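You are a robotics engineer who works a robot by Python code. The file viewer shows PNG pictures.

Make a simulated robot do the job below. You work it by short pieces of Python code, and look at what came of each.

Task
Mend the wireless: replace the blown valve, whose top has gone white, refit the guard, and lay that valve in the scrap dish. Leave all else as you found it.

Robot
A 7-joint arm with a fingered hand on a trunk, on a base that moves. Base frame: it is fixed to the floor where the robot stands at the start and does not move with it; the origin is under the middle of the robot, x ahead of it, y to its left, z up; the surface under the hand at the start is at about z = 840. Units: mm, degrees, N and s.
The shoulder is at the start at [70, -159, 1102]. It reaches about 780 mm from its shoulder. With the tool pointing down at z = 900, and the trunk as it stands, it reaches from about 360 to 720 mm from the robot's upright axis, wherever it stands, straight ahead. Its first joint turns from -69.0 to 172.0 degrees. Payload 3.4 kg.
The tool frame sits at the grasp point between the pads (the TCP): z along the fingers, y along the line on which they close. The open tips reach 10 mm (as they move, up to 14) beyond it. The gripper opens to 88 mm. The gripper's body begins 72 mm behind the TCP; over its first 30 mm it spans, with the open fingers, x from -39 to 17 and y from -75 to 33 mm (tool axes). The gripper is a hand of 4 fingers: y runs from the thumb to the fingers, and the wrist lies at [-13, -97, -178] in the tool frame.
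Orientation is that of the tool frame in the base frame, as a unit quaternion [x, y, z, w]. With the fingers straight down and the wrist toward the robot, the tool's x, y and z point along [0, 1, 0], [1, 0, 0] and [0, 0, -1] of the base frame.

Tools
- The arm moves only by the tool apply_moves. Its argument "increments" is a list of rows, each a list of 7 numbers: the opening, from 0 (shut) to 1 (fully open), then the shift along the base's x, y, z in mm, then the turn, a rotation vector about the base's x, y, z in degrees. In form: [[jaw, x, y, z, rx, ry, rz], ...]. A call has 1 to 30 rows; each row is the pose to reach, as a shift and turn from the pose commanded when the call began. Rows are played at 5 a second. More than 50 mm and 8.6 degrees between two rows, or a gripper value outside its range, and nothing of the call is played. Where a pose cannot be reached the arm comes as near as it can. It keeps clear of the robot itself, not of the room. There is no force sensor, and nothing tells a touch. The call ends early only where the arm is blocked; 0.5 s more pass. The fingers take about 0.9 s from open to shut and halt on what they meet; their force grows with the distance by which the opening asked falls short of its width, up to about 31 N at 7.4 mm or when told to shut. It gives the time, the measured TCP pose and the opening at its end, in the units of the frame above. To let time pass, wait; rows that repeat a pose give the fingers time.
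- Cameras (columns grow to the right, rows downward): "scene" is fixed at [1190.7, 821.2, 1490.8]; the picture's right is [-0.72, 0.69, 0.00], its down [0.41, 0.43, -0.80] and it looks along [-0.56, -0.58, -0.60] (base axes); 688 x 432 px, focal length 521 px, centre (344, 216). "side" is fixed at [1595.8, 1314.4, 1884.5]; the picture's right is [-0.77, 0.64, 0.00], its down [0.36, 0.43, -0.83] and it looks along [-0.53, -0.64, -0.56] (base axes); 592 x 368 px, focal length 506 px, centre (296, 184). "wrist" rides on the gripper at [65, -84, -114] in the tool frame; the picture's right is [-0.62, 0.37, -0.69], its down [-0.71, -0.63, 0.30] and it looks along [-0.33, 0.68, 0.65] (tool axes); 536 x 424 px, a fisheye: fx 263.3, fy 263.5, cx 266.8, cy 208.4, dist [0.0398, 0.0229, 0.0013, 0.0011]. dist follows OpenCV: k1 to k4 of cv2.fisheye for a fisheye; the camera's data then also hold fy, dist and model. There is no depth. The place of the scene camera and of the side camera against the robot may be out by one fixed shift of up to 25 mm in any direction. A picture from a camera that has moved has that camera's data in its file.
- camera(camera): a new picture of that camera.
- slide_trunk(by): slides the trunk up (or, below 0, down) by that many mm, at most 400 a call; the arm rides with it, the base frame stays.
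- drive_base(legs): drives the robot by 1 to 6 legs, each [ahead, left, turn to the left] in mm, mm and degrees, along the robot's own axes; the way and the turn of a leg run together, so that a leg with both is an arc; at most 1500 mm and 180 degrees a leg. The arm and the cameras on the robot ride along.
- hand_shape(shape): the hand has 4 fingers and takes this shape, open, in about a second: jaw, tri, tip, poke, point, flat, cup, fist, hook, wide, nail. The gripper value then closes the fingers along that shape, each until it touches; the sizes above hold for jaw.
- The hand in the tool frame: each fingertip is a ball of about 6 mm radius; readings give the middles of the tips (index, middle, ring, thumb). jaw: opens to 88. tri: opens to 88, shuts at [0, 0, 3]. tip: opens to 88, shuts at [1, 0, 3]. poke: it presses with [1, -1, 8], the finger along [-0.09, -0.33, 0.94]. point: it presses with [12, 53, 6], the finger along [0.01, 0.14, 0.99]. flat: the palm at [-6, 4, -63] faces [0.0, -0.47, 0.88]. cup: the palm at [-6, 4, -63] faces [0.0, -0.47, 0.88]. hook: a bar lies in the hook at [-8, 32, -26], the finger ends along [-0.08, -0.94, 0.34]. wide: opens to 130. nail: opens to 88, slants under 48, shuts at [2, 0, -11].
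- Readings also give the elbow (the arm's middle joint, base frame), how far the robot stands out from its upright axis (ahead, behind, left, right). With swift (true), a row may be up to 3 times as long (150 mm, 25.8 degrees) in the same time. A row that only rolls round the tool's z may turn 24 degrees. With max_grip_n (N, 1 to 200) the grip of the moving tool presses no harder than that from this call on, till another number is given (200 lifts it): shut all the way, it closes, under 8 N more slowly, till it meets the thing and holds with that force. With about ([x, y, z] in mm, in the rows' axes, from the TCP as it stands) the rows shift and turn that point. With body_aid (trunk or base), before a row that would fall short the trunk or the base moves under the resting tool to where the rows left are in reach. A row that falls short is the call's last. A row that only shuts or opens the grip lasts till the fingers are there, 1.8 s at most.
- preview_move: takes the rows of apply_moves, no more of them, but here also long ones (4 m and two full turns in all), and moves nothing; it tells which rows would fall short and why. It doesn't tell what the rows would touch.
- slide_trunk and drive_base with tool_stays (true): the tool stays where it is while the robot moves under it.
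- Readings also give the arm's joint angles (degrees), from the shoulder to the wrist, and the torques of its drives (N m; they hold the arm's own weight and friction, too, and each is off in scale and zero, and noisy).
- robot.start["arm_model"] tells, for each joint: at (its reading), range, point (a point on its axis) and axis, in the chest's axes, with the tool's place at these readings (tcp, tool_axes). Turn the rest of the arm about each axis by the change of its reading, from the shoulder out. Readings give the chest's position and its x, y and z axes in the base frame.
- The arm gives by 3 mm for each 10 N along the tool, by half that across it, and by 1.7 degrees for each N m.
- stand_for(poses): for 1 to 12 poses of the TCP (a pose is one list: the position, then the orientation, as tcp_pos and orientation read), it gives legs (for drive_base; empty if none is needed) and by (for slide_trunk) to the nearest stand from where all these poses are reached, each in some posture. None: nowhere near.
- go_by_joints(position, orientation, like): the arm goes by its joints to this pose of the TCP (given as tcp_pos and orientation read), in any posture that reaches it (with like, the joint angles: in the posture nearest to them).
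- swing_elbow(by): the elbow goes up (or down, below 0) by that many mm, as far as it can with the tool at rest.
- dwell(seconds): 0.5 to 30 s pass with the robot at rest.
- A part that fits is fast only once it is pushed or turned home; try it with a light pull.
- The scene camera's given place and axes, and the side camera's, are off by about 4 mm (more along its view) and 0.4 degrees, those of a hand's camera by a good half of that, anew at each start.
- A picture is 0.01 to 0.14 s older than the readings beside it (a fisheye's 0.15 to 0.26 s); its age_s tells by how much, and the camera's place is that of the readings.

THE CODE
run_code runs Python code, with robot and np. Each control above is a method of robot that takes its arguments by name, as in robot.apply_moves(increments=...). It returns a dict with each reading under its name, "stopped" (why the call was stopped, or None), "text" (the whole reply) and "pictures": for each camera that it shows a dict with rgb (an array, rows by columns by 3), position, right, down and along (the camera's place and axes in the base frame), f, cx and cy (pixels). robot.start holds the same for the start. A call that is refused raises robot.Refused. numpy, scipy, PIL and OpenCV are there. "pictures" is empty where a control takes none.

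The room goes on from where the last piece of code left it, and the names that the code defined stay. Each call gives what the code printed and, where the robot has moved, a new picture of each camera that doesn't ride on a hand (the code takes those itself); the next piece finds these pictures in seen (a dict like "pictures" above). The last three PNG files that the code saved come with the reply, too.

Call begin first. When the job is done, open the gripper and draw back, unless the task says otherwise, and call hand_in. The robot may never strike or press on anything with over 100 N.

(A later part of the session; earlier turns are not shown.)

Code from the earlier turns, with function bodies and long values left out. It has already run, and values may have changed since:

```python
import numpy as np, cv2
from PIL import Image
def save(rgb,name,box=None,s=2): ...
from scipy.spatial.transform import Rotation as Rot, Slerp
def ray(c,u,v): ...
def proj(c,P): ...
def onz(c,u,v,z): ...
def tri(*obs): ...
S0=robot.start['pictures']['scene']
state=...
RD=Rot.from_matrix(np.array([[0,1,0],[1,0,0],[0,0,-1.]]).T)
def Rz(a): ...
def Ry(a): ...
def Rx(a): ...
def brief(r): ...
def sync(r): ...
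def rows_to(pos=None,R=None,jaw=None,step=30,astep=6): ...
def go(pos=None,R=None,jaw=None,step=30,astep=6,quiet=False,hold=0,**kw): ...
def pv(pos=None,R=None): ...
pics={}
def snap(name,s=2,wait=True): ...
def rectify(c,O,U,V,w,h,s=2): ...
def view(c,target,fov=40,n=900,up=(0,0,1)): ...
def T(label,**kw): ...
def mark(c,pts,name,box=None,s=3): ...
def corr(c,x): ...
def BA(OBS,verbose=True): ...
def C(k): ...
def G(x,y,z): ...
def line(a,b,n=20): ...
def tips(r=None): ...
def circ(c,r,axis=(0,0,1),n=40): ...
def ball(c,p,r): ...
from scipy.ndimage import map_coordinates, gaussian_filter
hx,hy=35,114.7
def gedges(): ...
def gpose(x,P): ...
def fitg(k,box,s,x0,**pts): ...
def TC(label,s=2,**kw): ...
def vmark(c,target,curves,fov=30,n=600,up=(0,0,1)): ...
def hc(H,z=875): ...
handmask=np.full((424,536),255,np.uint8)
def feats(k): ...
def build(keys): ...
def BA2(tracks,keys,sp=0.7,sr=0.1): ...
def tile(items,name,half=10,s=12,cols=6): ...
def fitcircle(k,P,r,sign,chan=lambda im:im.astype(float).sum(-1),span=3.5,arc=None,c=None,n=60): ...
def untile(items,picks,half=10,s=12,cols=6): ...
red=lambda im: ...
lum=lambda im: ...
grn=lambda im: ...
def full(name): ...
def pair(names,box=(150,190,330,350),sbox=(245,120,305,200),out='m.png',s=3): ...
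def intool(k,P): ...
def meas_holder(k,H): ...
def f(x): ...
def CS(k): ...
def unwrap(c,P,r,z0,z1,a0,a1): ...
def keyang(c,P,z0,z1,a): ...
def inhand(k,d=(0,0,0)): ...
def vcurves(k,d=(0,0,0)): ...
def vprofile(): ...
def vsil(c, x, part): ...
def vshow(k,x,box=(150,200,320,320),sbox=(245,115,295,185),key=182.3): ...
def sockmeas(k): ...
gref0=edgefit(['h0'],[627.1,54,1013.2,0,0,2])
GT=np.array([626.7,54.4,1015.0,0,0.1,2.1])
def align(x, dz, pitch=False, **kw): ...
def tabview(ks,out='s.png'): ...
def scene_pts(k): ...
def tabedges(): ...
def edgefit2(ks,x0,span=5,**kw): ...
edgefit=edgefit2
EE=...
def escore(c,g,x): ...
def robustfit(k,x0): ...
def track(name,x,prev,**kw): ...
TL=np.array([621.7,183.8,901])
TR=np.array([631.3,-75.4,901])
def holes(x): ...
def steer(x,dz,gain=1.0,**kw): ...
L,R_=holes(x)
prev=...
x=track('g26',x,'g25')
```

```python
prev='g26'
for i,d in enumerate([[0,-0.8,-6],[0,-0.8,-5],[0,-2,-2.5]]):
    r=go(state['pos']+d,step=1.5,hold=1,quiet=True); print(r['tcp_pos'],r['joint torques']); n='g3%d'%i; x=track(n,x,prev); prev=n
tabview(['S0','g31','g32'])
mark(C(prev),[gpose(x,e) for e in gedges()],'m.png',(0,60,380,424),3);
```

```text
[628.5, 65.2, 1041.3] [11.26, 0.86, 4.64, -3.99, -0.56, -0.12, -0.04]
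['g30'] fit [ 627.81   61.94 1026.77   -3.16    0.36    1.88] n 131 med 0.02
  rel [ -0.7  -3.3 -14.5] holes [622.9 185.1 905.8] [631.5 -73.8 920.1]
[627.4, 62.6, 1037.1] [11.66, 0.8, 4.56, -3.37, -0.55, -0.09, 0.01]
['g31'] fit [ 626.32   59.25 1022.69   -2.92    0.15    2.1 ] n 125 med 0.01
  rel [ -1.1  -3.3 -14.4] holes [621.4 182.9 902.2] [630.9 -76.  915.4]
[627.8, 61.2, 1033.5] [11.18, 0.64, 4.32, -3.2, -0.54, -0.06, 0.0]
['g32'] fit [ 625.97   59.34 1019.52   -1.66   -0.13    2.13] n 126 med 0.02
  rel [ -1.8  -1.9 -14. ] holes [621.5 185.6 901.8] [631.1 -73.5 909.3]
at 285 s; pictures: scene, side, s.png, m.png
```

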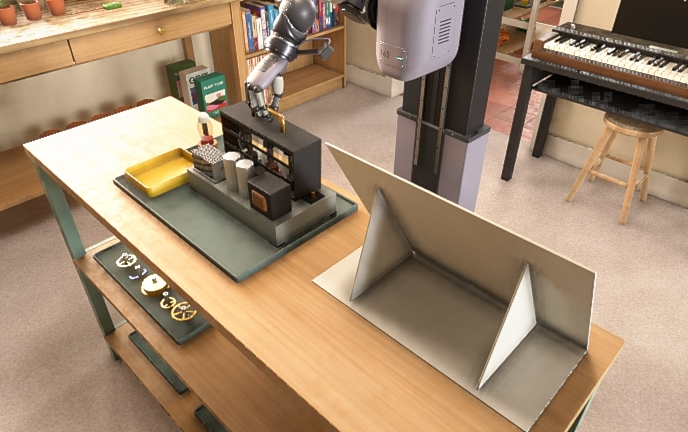

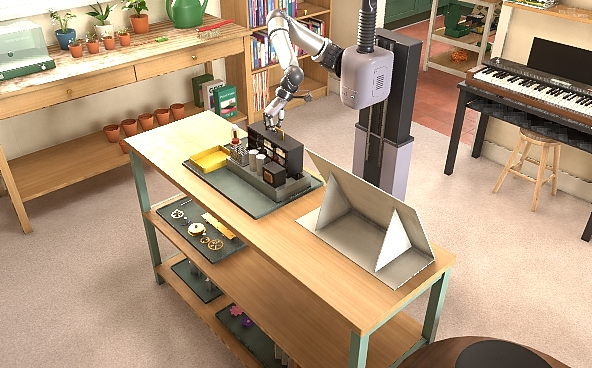

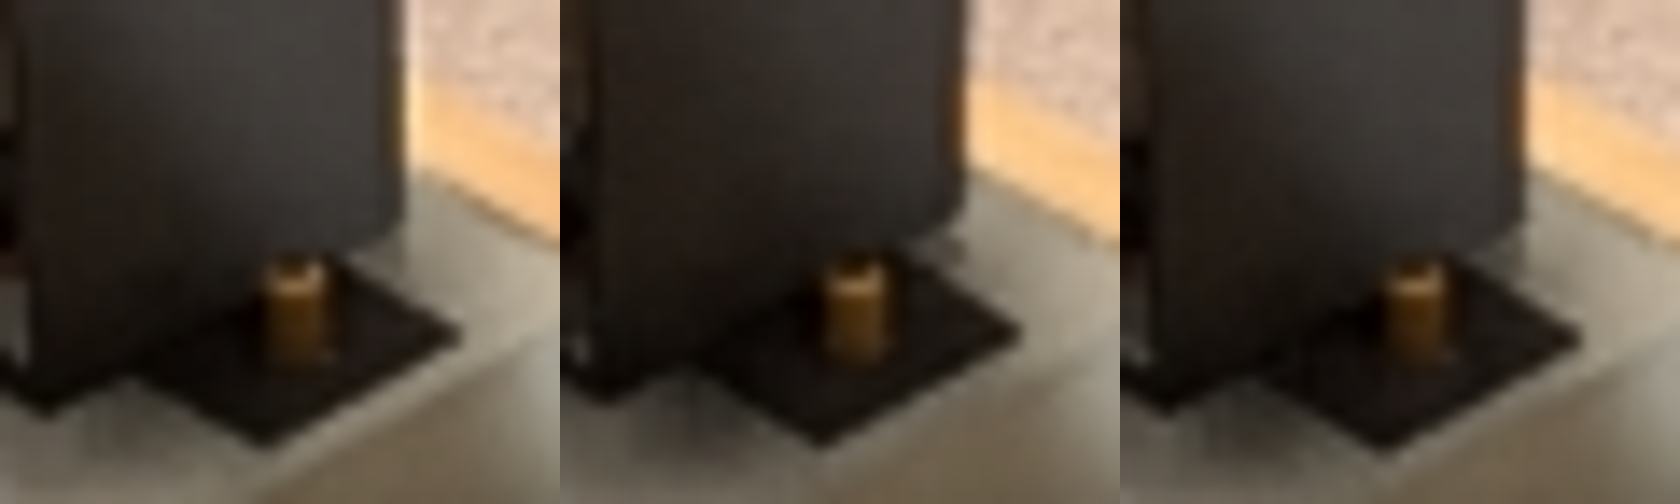

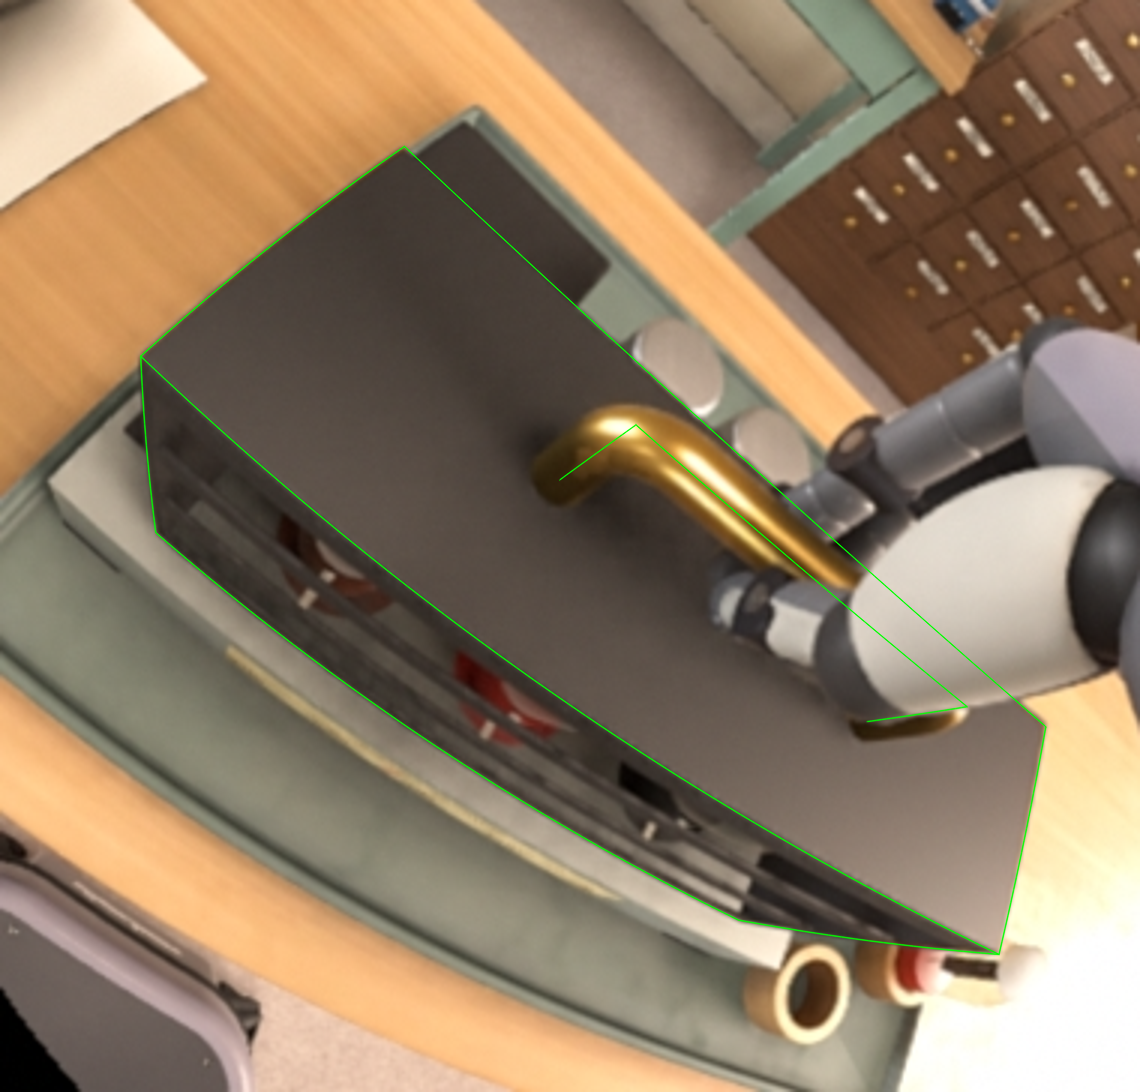

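```python
for i,d in enumerate([[0,-2.3,-2.5],[0,-2,-2.5]]):
    r=go(state['pos']+d,step=1.5,hold=1,quiet=True); print(r['tcp_pos'],r['joint torques']); n='g4%d'%i; x=track(n,x,prev); prev=n
for j in [0.1,0.2,0.32,0.5]: go(jaw=j,quiet=True)
go(state['pos']+[0,0,65],step=10,quiet=True)
go([628,55,1091],Rz(2)*RD,hold=1); full('g50'); x=edgefit(['g50'],GT); print('before',gref0)
go([560,-200,1080],RD,quiet=True)
go([520,-197,1010],RD,hold=1,quiet=True); full('g51')
Image.fromarray(np.hstack([view(C(k),[630,-75,905],25,700)['rgb'] for k in ['a3','g51']])).save('v.png')
Image.fromarray(np.hstack([mark(c,[],None,(190,90,350,250),5) for c in [S0,pics['g51']['scene']]])).save('s.png')
```

```text
[627.8, 59.3, 1030.5] [11.18, 0.29, 4.67, -3.33, -0.44, 0.0, -0.03]
['g40'] fit [ 625.88   57.01 1018.9    -0.89   -0.09    1.79] n 123 med 0.01
  rel [ -1.9  -2.3 -11.6] holes [622.  184.9 902.9] [630.1 -74.4 906.9]
[627.9, 57.8, 1029.4] [9.9, -0.13, 4.19, -2.41, -0.29, -0.25, 0.02]
['g41'] fit [ 625.37   56.32 1016.29   -0.05   -0.14    1.84] n 123 med 0.08
  rel [ -2.5  -1.5 -13.1] holes [621.5 185.9 902.2] [629.8 -73.4 902.4]
t 294.7 tcp [628.2, 54.7, 1090.4] rot vs down [ 0.  -0.3  1.9] open 43.8 stopped None 
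  q [137.0, 26.5, 58.4, 109.5, 89.8, 60.3, -101.2] tau [9.42, -0.08, 4.03, -3.01, -0.35, -0.16, -0.08] elbow [388.7, -208.0, 1338.0]
['g50'] fit [ 627.1    55.11 1015.15    0.7     0.06    1.93] n 116 med 0.18
before [ 626.8   54.3 1015.     0.6    0.2    2.1]
at 300 s; pictures: scene, side, v.png, s.png
```

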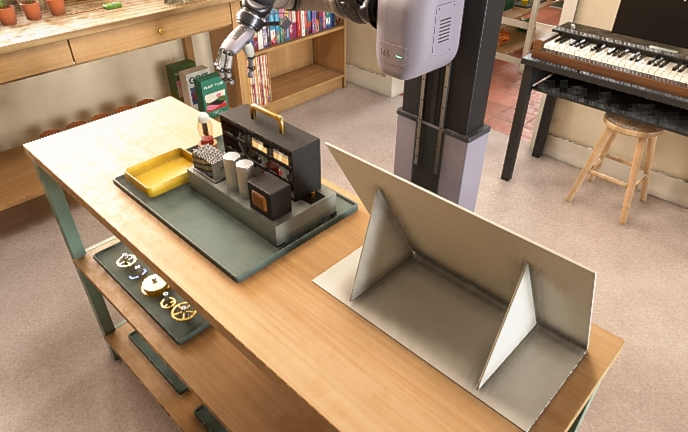

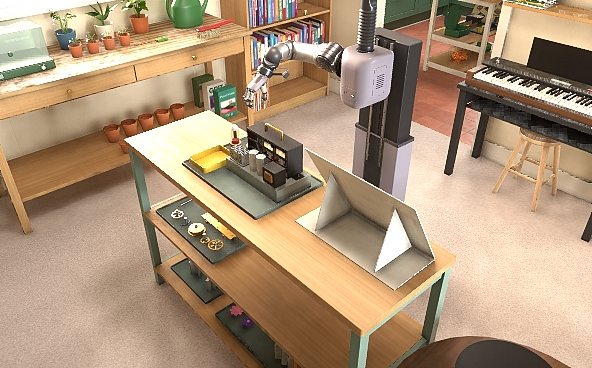

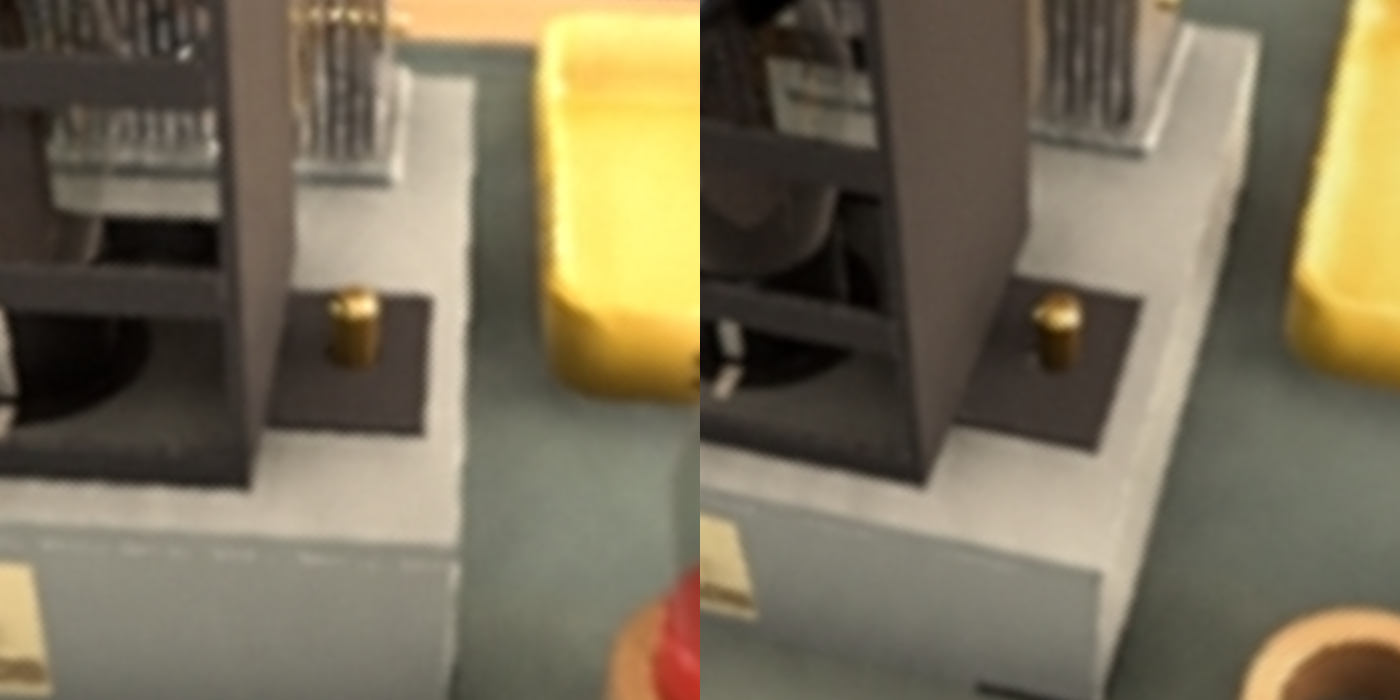

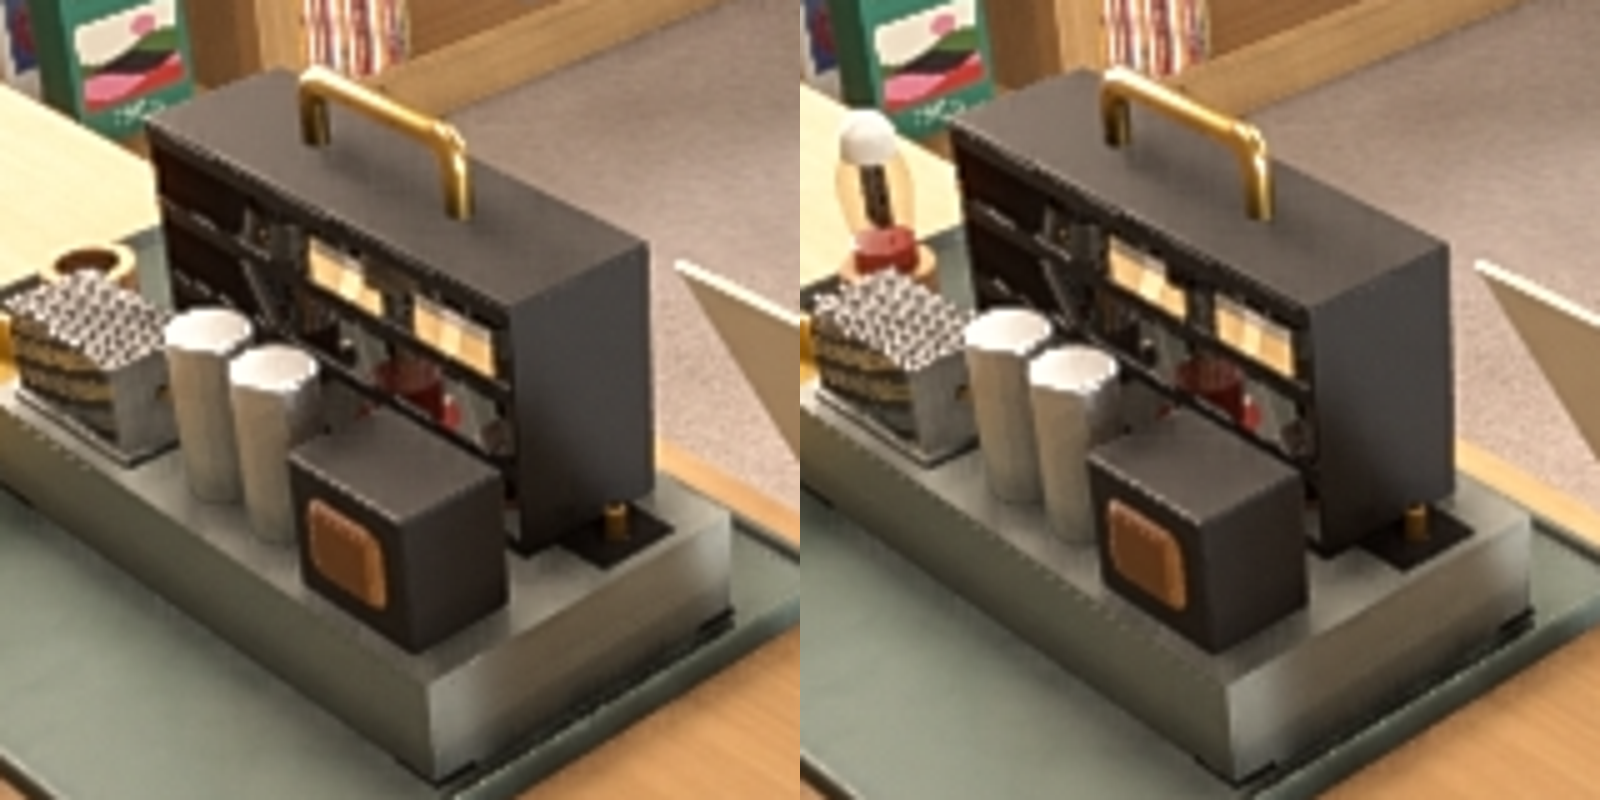

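```python
def RT(psi,al): return Rz(psi)*RD*Ry(al)
for nm,a,b in [('far-left',(388,215),(232,229)),('far-right',(489,325),(379,246)),('near-right',(372,468),(423,449)),('near-left',(247,327),(253,472))]:
    TC(nm,e1=a,e2=b)
def pvs(poses):
    p0=state['pos'];R0=state['R'];rows=[]
    for p,R in poses: rows.append([state['jaw']]+list(map(float,np.array(p)-p0))+list(map(float,(R*R0.inv()).as_rotvec(degrees=True))))
    return robot.preview_move(increments=rows)['text'].split('\n')[0]
for psi in [-45,-20,0]:
    for psi2 in [40,55]:
        print(psi,psi2,pvs([([560,-260,1010],RT(psi,50)),([625,-209,912],RT(psi,50)),([625,-209,1020],RT(psi,50)),([740,-200,1020],RT(10,0)),([765,-166,960],RT(psi2,-35)),([765,-166,872],RT(psi2,-35))]))
```

```text
far-left [ 831.2 -112.3  878.8] [0.7, 0.7]
far-right [ 845.9 -223.5  870.1] [0.4, 0.4]
near-right [ 691.7 -226.9  869.1] [4.4, 4.4]
near-left [ 689.5 -117.5  871.4] [0.5, 0.5]
-45 40 every row is in reach
-45 55 would fall short: row 5, 6 (row 5: joint 7 at its end (1 is at the shoulder); short by 48.0 mm and 36.0 degrees; another posture of the arm reaches the last pose; with body_aid the robot looks for a place from which the rows are in reach)
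-20 40 every row is in reach
-20 55 would fall short: row 5, 6 (row 5: joint 7 at its end (1 is at the shoulder); short by 48.0 mm and 36.0 degrees; another posture of the arm reaches the last pose; with body_aid the robot looks for a place from which the rows are in reach)
0 40 would fall short: row 2, 3, 4, 5, 6 (row 2: joint 1, 7 at its end (1 is at the shoulder); short by 54.0 mm and 0.0 degrees; another posture of the arm reaches the last pose; with body_aid the robot looks for a place from which the rows are in reach)
0 55 would fall short: row 2, 3, 4, 5, 6 (row 2: joint 1, 7 at its end (1 is at the shoulder); short by 54.0 mm and 0.0 degrees; another posture of the arm reaches the last pose; with body_aid the robot looks for a place from which the rows are in reach)
at 300 s; pictures: scene, side
```

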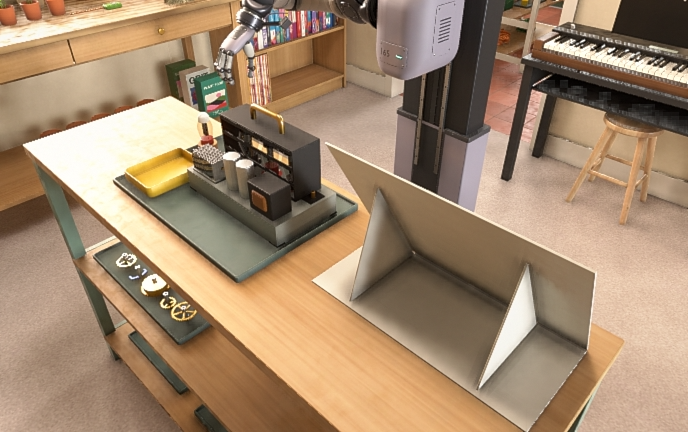

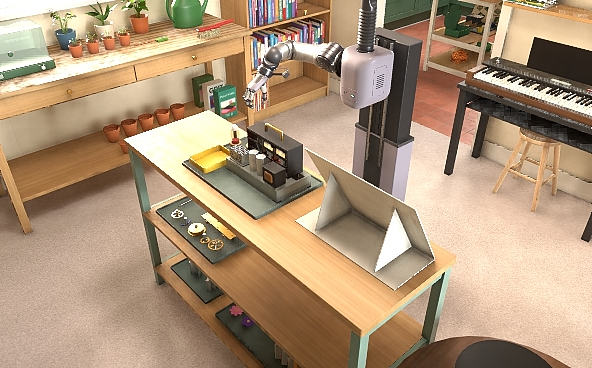

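```python
go([520,-197,1050],RD,quiet=True)
r=robot.drive_base(legs=[[0,-160,0]]);brief(r);sync(r);print(r['robot x, y, heading'])
r=robot.hand_shape(shape='tri'); state['last']=r
for psi in [-45,-30]:
    for psi2 in [45,52,58]:
        print(psi,psi2,pvs([([560,-290,1010],RT(psi,50)),([625,-209,912],RT(psi,50)),([625,-209,1020],RT(psi,50)),([740,-230,1020],RT(10,0)),([760,-165,960],RT(psi2,-35)),([760,-165,872],RT(psi2,-35))])[:90])
```

```text
t 302.9 tcp [517.7, -359.3, 1051.3] rot vs down [-0.1  0.1  0. ] open 43.8 stopped None 
  q [151.6, 98.0, 48.3, 138.6, 74.8, 81.2, -137.3] tau [3.93, -7.0, 4.09, -0.65, -0.22, -0.24, -0.1] elbow [205.6, -545.6, 1132.6]
[132.3, -109.3, -0.2]
-45 45 would fall short: row 1, 2 (row 1: joint 4 at its end (1 is at the shoulder); short by 49.
-45 52 would fall short: row 1, 2 (row 1: joint 4 at its end (1 is at the shoulder); short by 49.
-45 58 would fall short: row 1, 2 (row 1: joint 4 at its end (1 is at the shoulder); short by 49.
-30 45 every row is in reach
-30 52 every row is in reach
-30 58 every row is in reach
at 304 s; pictures: scene, side
```

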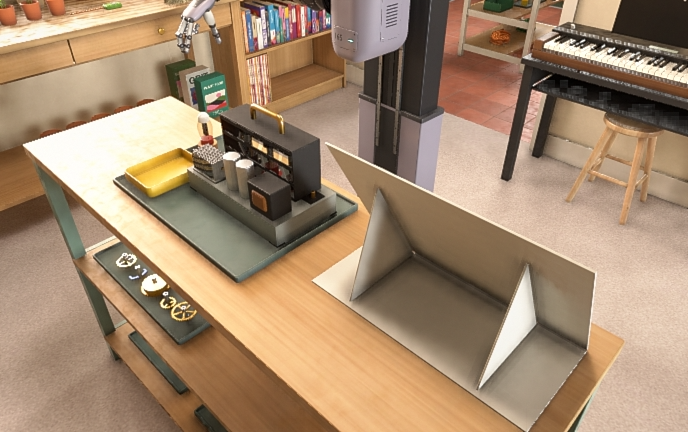

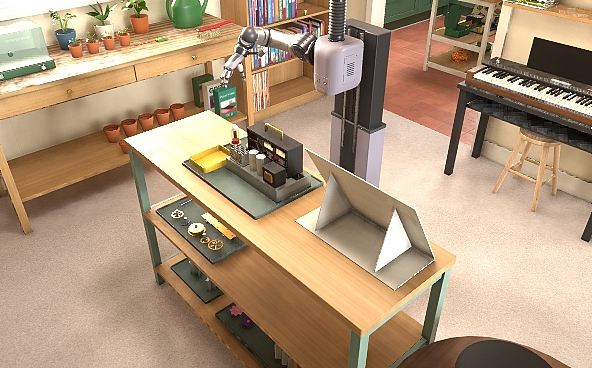

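```python
RP=RT(-25,50); OV=np.array([625.6,-209.4,911.0]); tz=RP.apply([0,0,1])
go([590,-310,1020],RP,jaw=0.72,step=25,astep=5)
go(OV-tz*70,step=15,hold=1); full('l1')
xo=np.array([625.6,-209.4,863.5,0,0])
c=C('l1'); a=vmark(c,OV,[vsil(c,xo,0),vsil(c,xo,1),circ([626.6,-209.4,870.4],23.1)],50,700)
save(pics['l1']['rgb'],'w.png'); Image.fromarray(a).save('m.png')
```

```text
t 306.9 tcp [589.4, -312.4, 1020.5] rot vs down [ 49.2 -10.8 -23.5] open 65.4 stopped None 
  q [150.6, 107.4, 29.0, 133.5, 61.1, 42.2, -97.3] tau [4.49, -6.67, 4.64, 1.33, -0.14, -0.43, -0.02] elbow [181.8, -535.3, 1086.1]
t 308.5 tcp [601.9, -258.3, 955.7] rot vs down [ 49.2 -10.9 -23.5] open 65.4 stopped None 
  q [133.2, 77.9, 23.0, 132.4, 11.3, 28.4, -34.3] tau [6.04, -4.82, 4.44, 0.47, -0.24, 0.05, -0.05] elbow [266.5, -535.8, 1183.5]
at 309 s; pictures: scene, side, w.png, m.png
```

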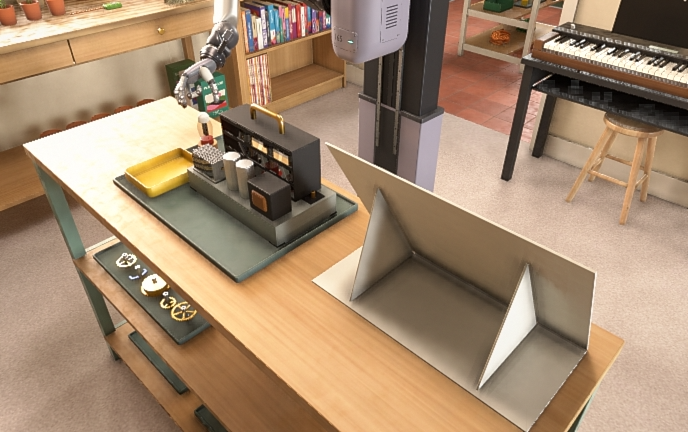

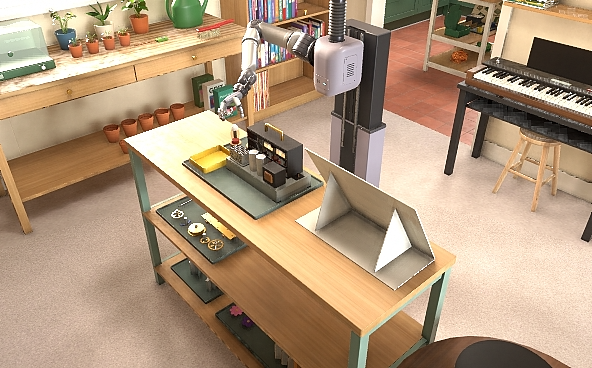

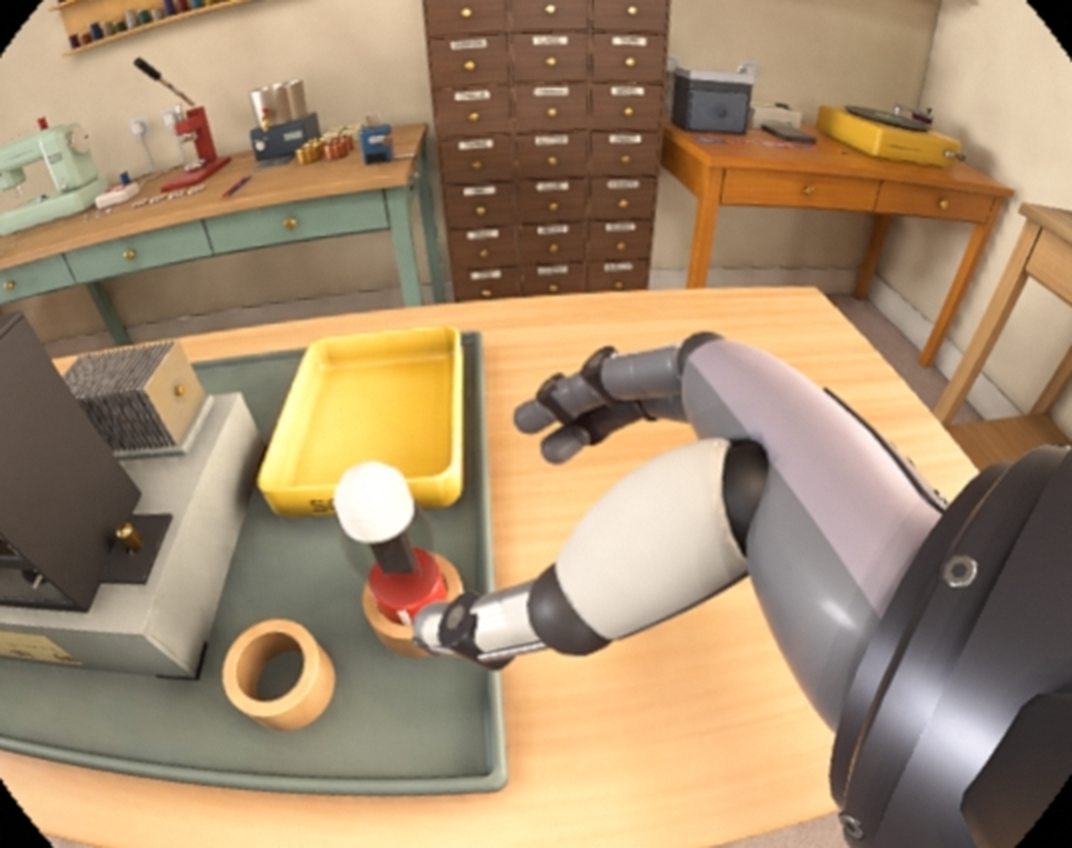

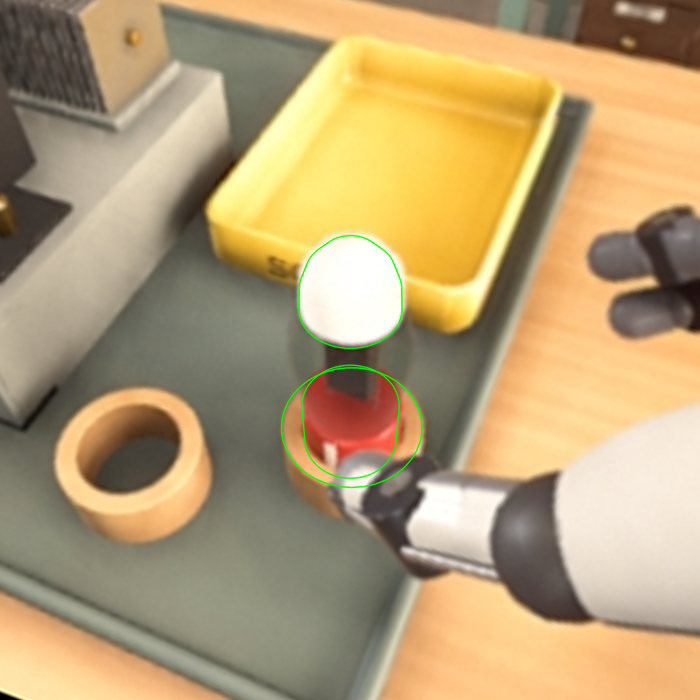

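```python
pp=OV-tz*3+[0.6,0.3,0]
go(pp,step=10,hold=1); full('l2'); print(tips())
r=go(jaw=0.0,hold=3,max_grip_n=15); print(r['fingertips']); full('l3')
go(pp+[0,0,14],step=3,quiet=True)
r=go(pp+[0,0,45],step=8,hold=1); print(r['fingertips']); full('l4')
ims=[]
for k in ['l2','l3','l4']:
    xx=xo.copy()
    if k=='l4': xx[2]+=45
    c=C(k); ims.append(mark(c,[vsil(c,xx,0),vsil(c,xx,1)],None,(170,160,350,380),3))
Image.fromarray(np.hstack(ims)).save('m.png')
save(pics['l4']['scene']['rgb'],'s.png',(160,60,260,170),8)
```

```text
t 311.2 tcp [626.2, -211.6, 912.6] rot vs down [ 49.2 -10.9 -23.5] open 65.4 stopped None 
  q [108.9, 61.7, 38.9, 125.6, -4.8, 36.5, -12.1] tau [7.82, -2.46, 4.61, 0.15, -0.34, 0.25, -0.01] elbow [344.9, -504.2, 1183.8]
[[ 663.1 -220.7  915.2]
 [ 659.7 -229.3  905.7]
 [ 600.1 -253.4  926.1]
 [ 592.6 -193.8  911.4]]
t 314.3 tcp [626.4, -211.7, 912.5] rot vs down [ 49.2 -10.9 -23.5] open 26.0 stopped None 
  q [108.9, 61.7, 38.9, 125.6, -4.8, 36.5, -12.1] tau [8.03, -2.19, 4.27, 0.67, -0.28, 0.09, -0.06] elbow [344.9, -504.2, 1183.8]
[[5.9, 17.6, 2.8], [-8.7, 17.3, 3.1], [-20.4, -6.7, -51.6], [0.3, -23.2, 2.8]]
t 317.6 tcp [625.2, -211.8, 957.5] rot vs down [ 49.2 -10.9 -23.5] open 25.6 stopped None 
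  q [121.6, 63.4, 34.3, 129.9, 6.6, 35.0, -19.1] tau [8.57, -2.93, 4.42, 0.23, -0.22, 0.1, -0.1] elbow [327.8, -508.8, 1208.6]
[[7.6, 16.7, 3.2], [-8.7, 17.3, 3.1], [-21.3, -3.6, -55.1], [0.3, -23.2, 2.8]]
at 318 s; pictures: scene, side, m.png, s.png
```

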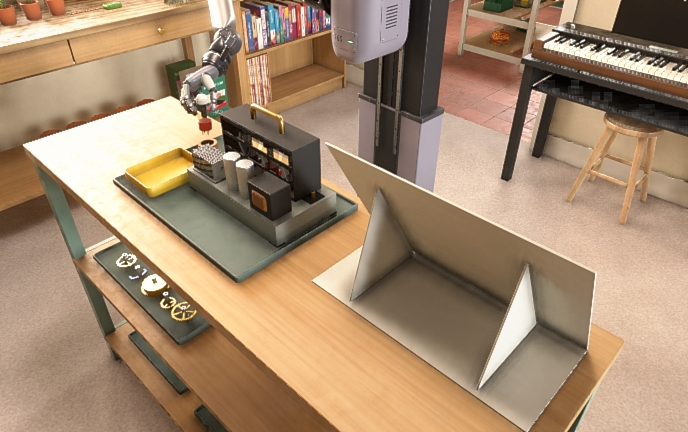

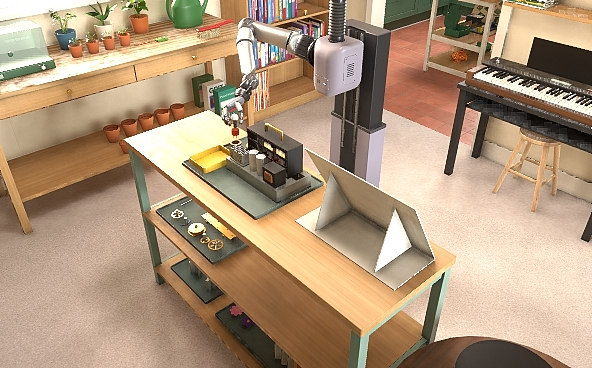

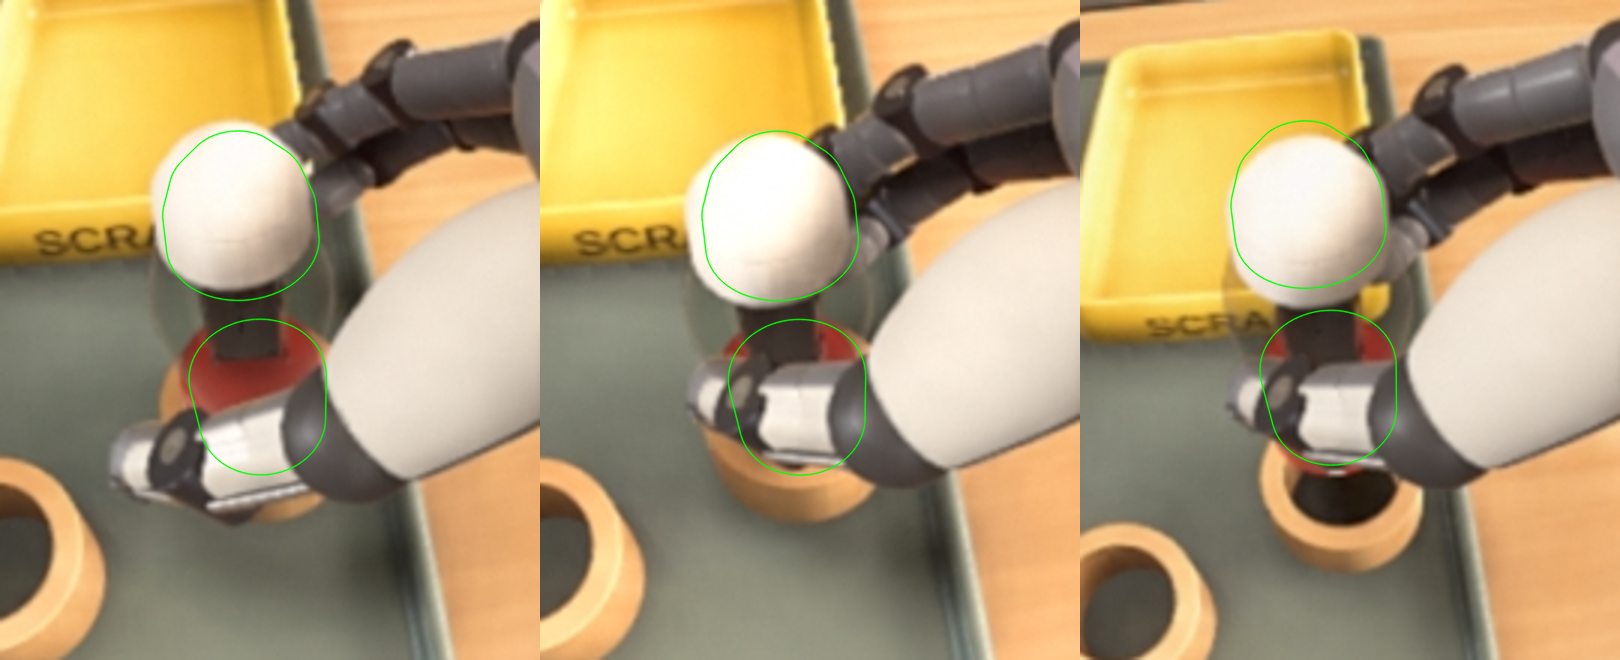

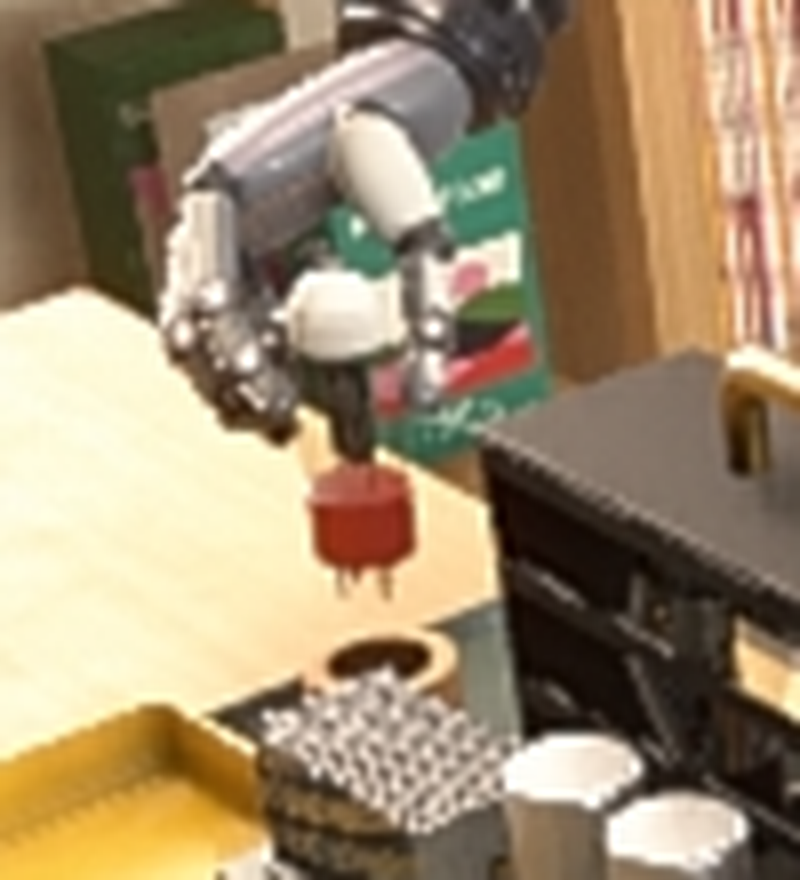

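```python
v_tool=pics['l4']['R'].inv().apply(np.array([624.0,-208.5,908.0])-pics['l4']['tcp']); ax_tool=pics['l4']['R'].inv().apply([0,0,1]); print(v_tool,ax_tool)
RL=RT(55,-35)
print(pvs([([750,-185,960],RT(10,10)),([760,-170,935],RL),([760,-165,872],RL)]))
go([750,-185,960],RT(10,10),step=12,astep=3.5)
go([760,-168,935],RL,step=10,astep=3.5,hold=1); full('l5'); print(state['last']['fingertips'])
def lying(k):
    c=pics[k]; b=c['tcp']+c['R'].apply(v_tool); a=c['R'].apply(ax_tool); return b,a
b,a=lying('l5'); print('base',b,'pins',b-15*a,'top',b+88*a)
rim=np.array([[689,-116,871],[840,-110,871],[845,-224,871],[693,-229,871],[689,-116,871]])
rimc=np.concatenate([line(rim[i],rim[i+1]) for i in range(4)])
mark(C('l5'),[rimc,line(b-15*a,b+88*a),circ(b,15.3,a),circ(b+66*a,13.7,a)],'m.png',None,2)
mark(CS('l5'),[rimc,line(b-15*a,b+88*a),circ(b,15.3,a),circ(b+66*a,13.7,a)],'s.png',(105,70,255,210),7);
```

```text
[-36.3  -2.4  33.7] [ 0.8 -0.  -0.6]
every row is in reach
t 322.6 tcp [750.4, -185.3, 959.2] rot vs down [10.1  1.  10. ] open 25.0 stopped None 
  q [129.7, 3.9, 8.6, 83.9, 26.2, -12.1, -31.5] tau [13.82, 0.28, 1.03, -4.18, 0.13, 0.4, -0.07] elbow [430.8, -281.8, 1312.9]
t 326.6 tcp [759.5, -168.4, 934.3] rot vs down [-32.1 -16.7  53.2] open 24.9 stopped None 
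  q [126.5, 0.9, 14.1, 91.2, 0.1, 11.9, -64.9] tau [12.64, 0.78, 1.44, -3.62, -0.03, 0.62, -0.1] elbow [441.2, -264.7, 1305.1]
[[6.9, 16.3, 2.6], [-6.7, 17.0, 4.3], [-21.3, -3.6, -55.1], [0.4, -24.2, 3.0]]
base [ 798.3 -198.5  927.4] pins [ 810.6 -207.1  926. ] top [ 726.5 -148.4  935.3]
at 327 s; pictures: scene, side, m.png, s.png
```

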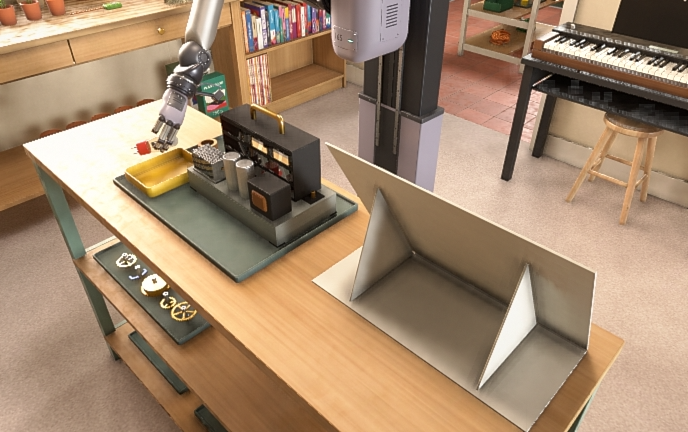

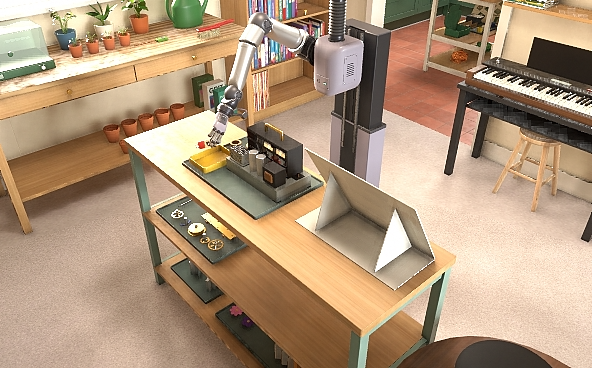

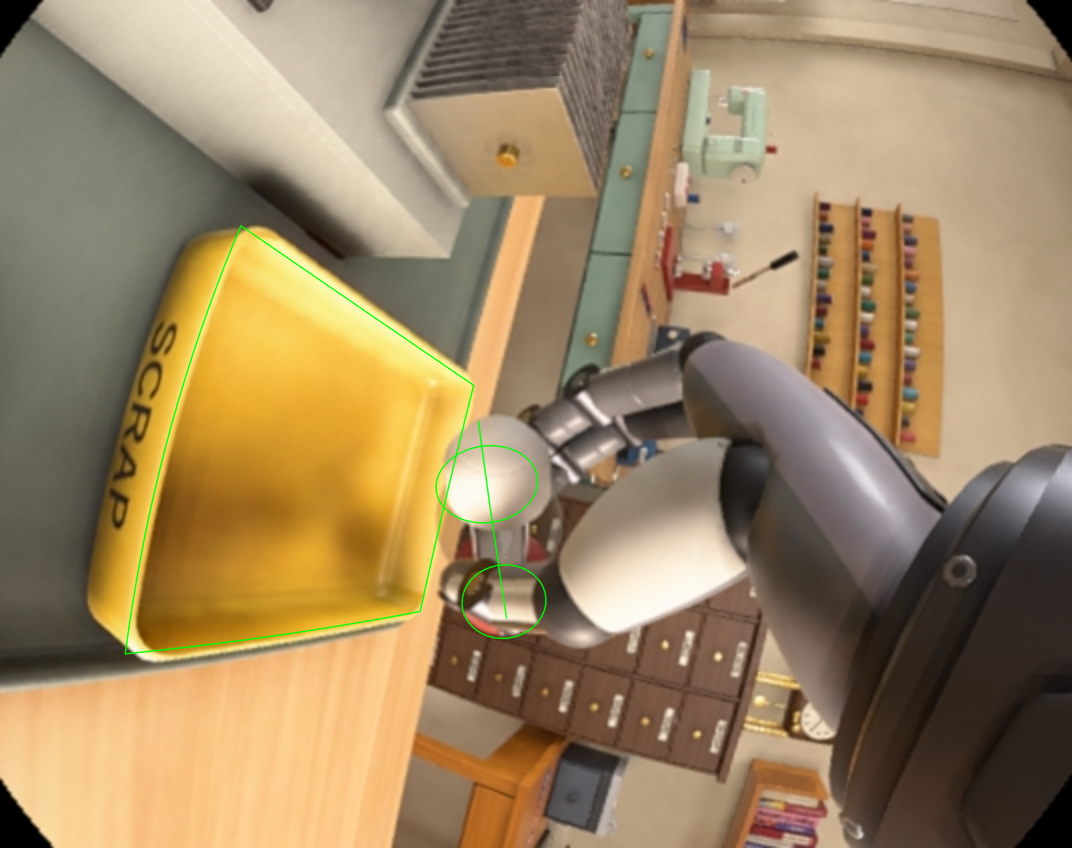

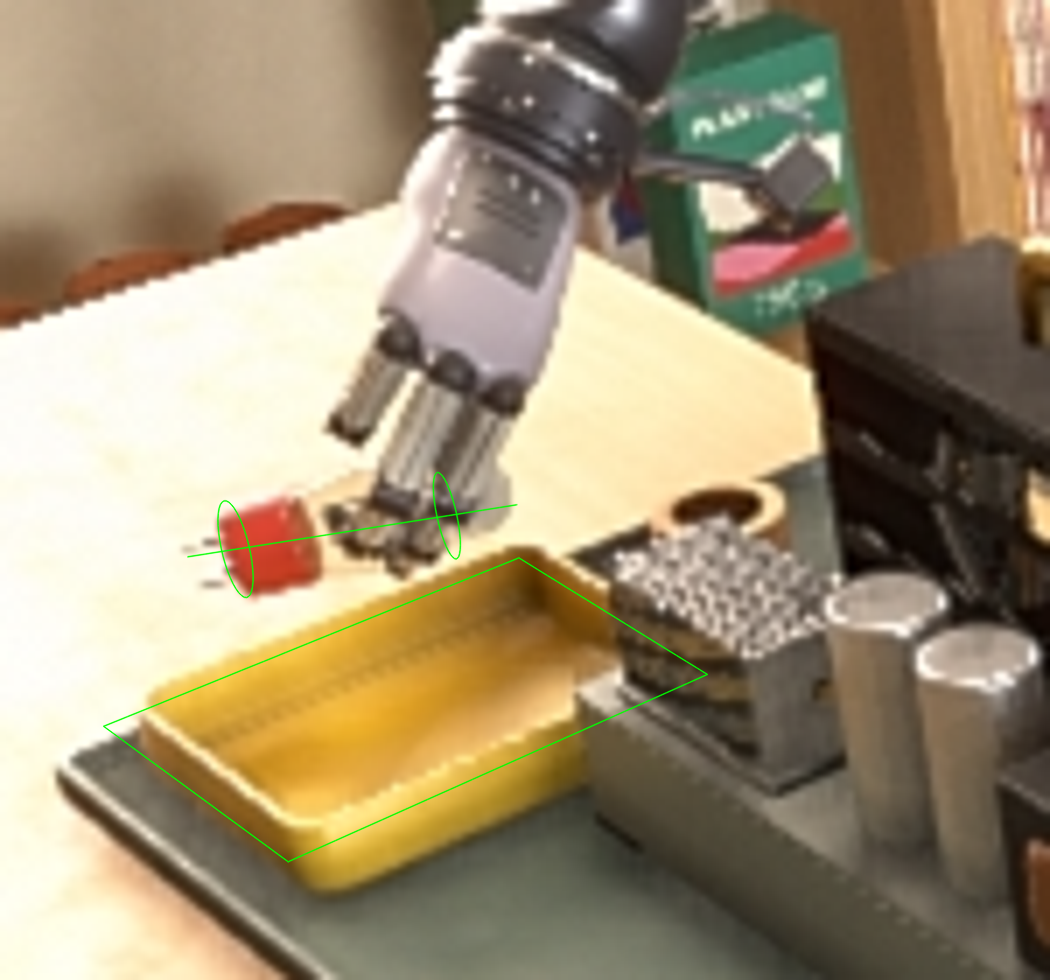

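```python
go([756,-164.5,890],step=8,hold=1); t0_=None
for z in [884,880,877.5,875.5,874,872.5]:
    r=go([756,-164.5,z],step=2,hold=1,quiet=True); print(z,r['tcp_pos'],r['joint torques'])
    if t0_ is None: t0_=r['joint torques'][0]
    if r['joint torques'][0]<t0_-0.8: print('touch'); break
full('l6'); save(pics['l6']['rgb'],'w.png'); save(pics['l6']['scene']['rgb'],'s.png',(105,90,255,210),7)
```

```text
t 328.7 tcp [755.2, -166.2, 887.8] rot vs down [-32.  -16.8  53.2] open 24.9 stopped None 
  q [119.7, 0.5, 14.1, 89.4, -1.4, 16.9, -64.7] tau [12.82, -0.14, 1.2, -3.77, -0.02, 0.64, -0.04] elbow [455.4, -264.0, 1273.9]
884 [756.9, -165.9, 884.1] [12.99, 0.18, 1.0, -3.77, 0.0, 0.6, -0.03]
880 [756.1, -164.6, 879.8] [12.93, -0.15, 1.1, -3.65, 0.01, 0.62, -0.03]
877.5 [755.8, -165.5, 876.6] [13.03, -0.18, 1.11, -3.79, -0.01, 0.62, -0.05]
875.5 [755.2, -164.4, 873.8] [12.76, -0.17, 0.98, -3.57, 0.03, 0.49, -0.04]
874 [755.8, -164.2, 874.5] [12.57, -0.03, 0.93, -3.55, 0.06, 0.55, -0.02]
872.5 [755.0, -164.5, 872.6] [12.5, 0.83, 0.98, -3.04, -0.01, 0.49, -0.02]
at 333 s; pictures: scene, side, w.png, s.png
```

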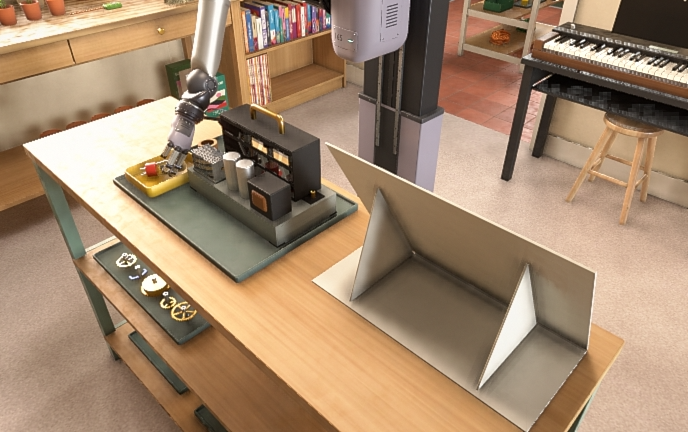

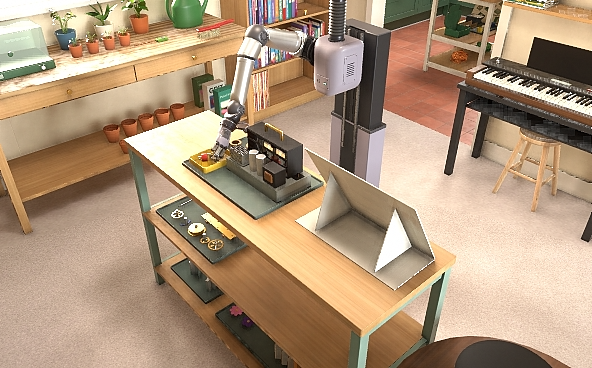

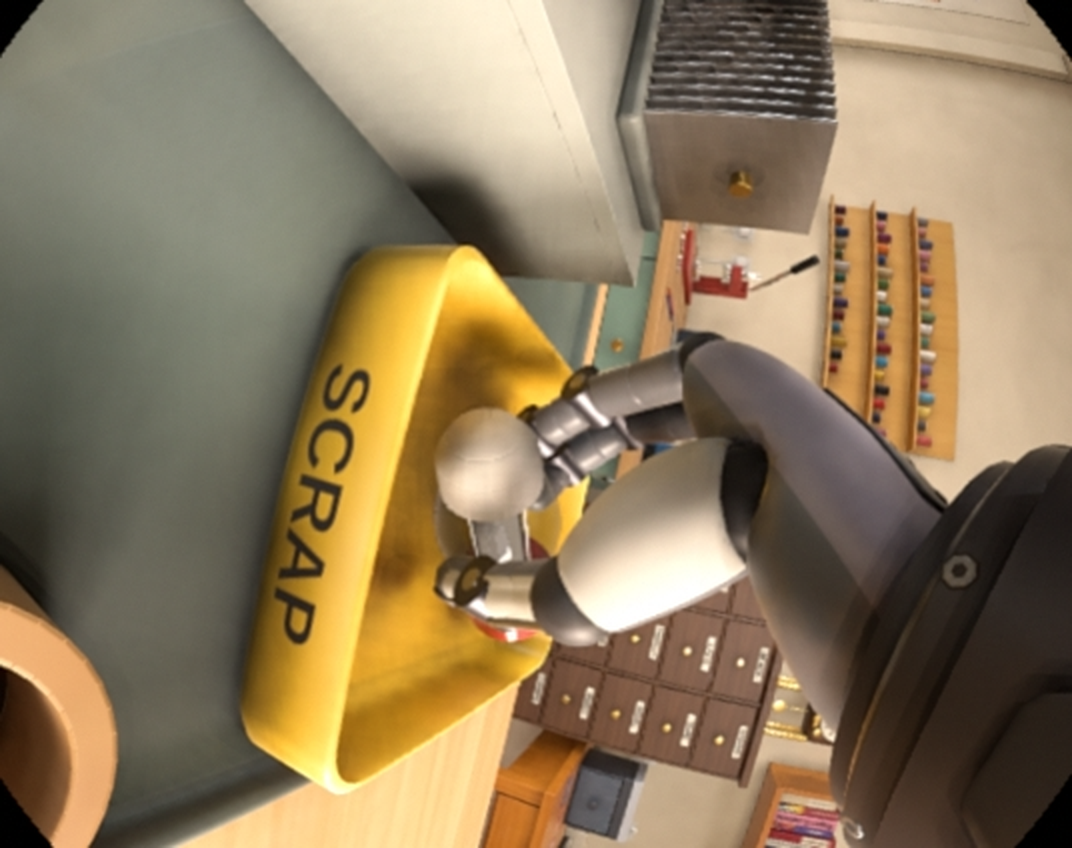

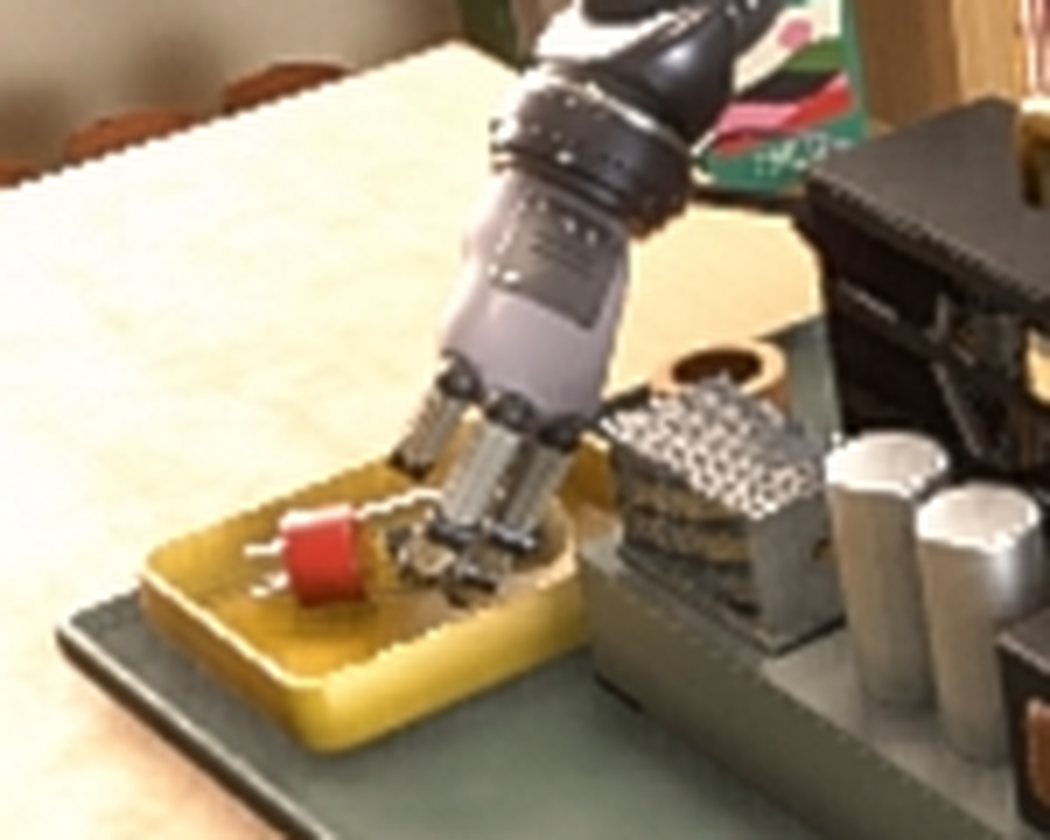

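```python
for j in [0.36,0.44,0.54]: go(jaw=j,hold=1,quiet=True)
go([754,-166,935],step=8,quiet=True)
go([700,-230,1030],RT(0,0),step=20,astep=5,quiet=True)
r=robot.hand_shape(shape='jaw'); state['last']=r
go([680,-230,1020],jaw=1.0,hold=2,max_grip_n=200,quiet=True)
robot.dwell(seconds=2); full('z1'); save(pics['z1']['rgb'],'w.png')
save(pics['z1']['scene']['rgb'],'s.png',(100,80,380,300),4)
```

```text
at 347 s; pictures: scene, side, w.png, s.png
```

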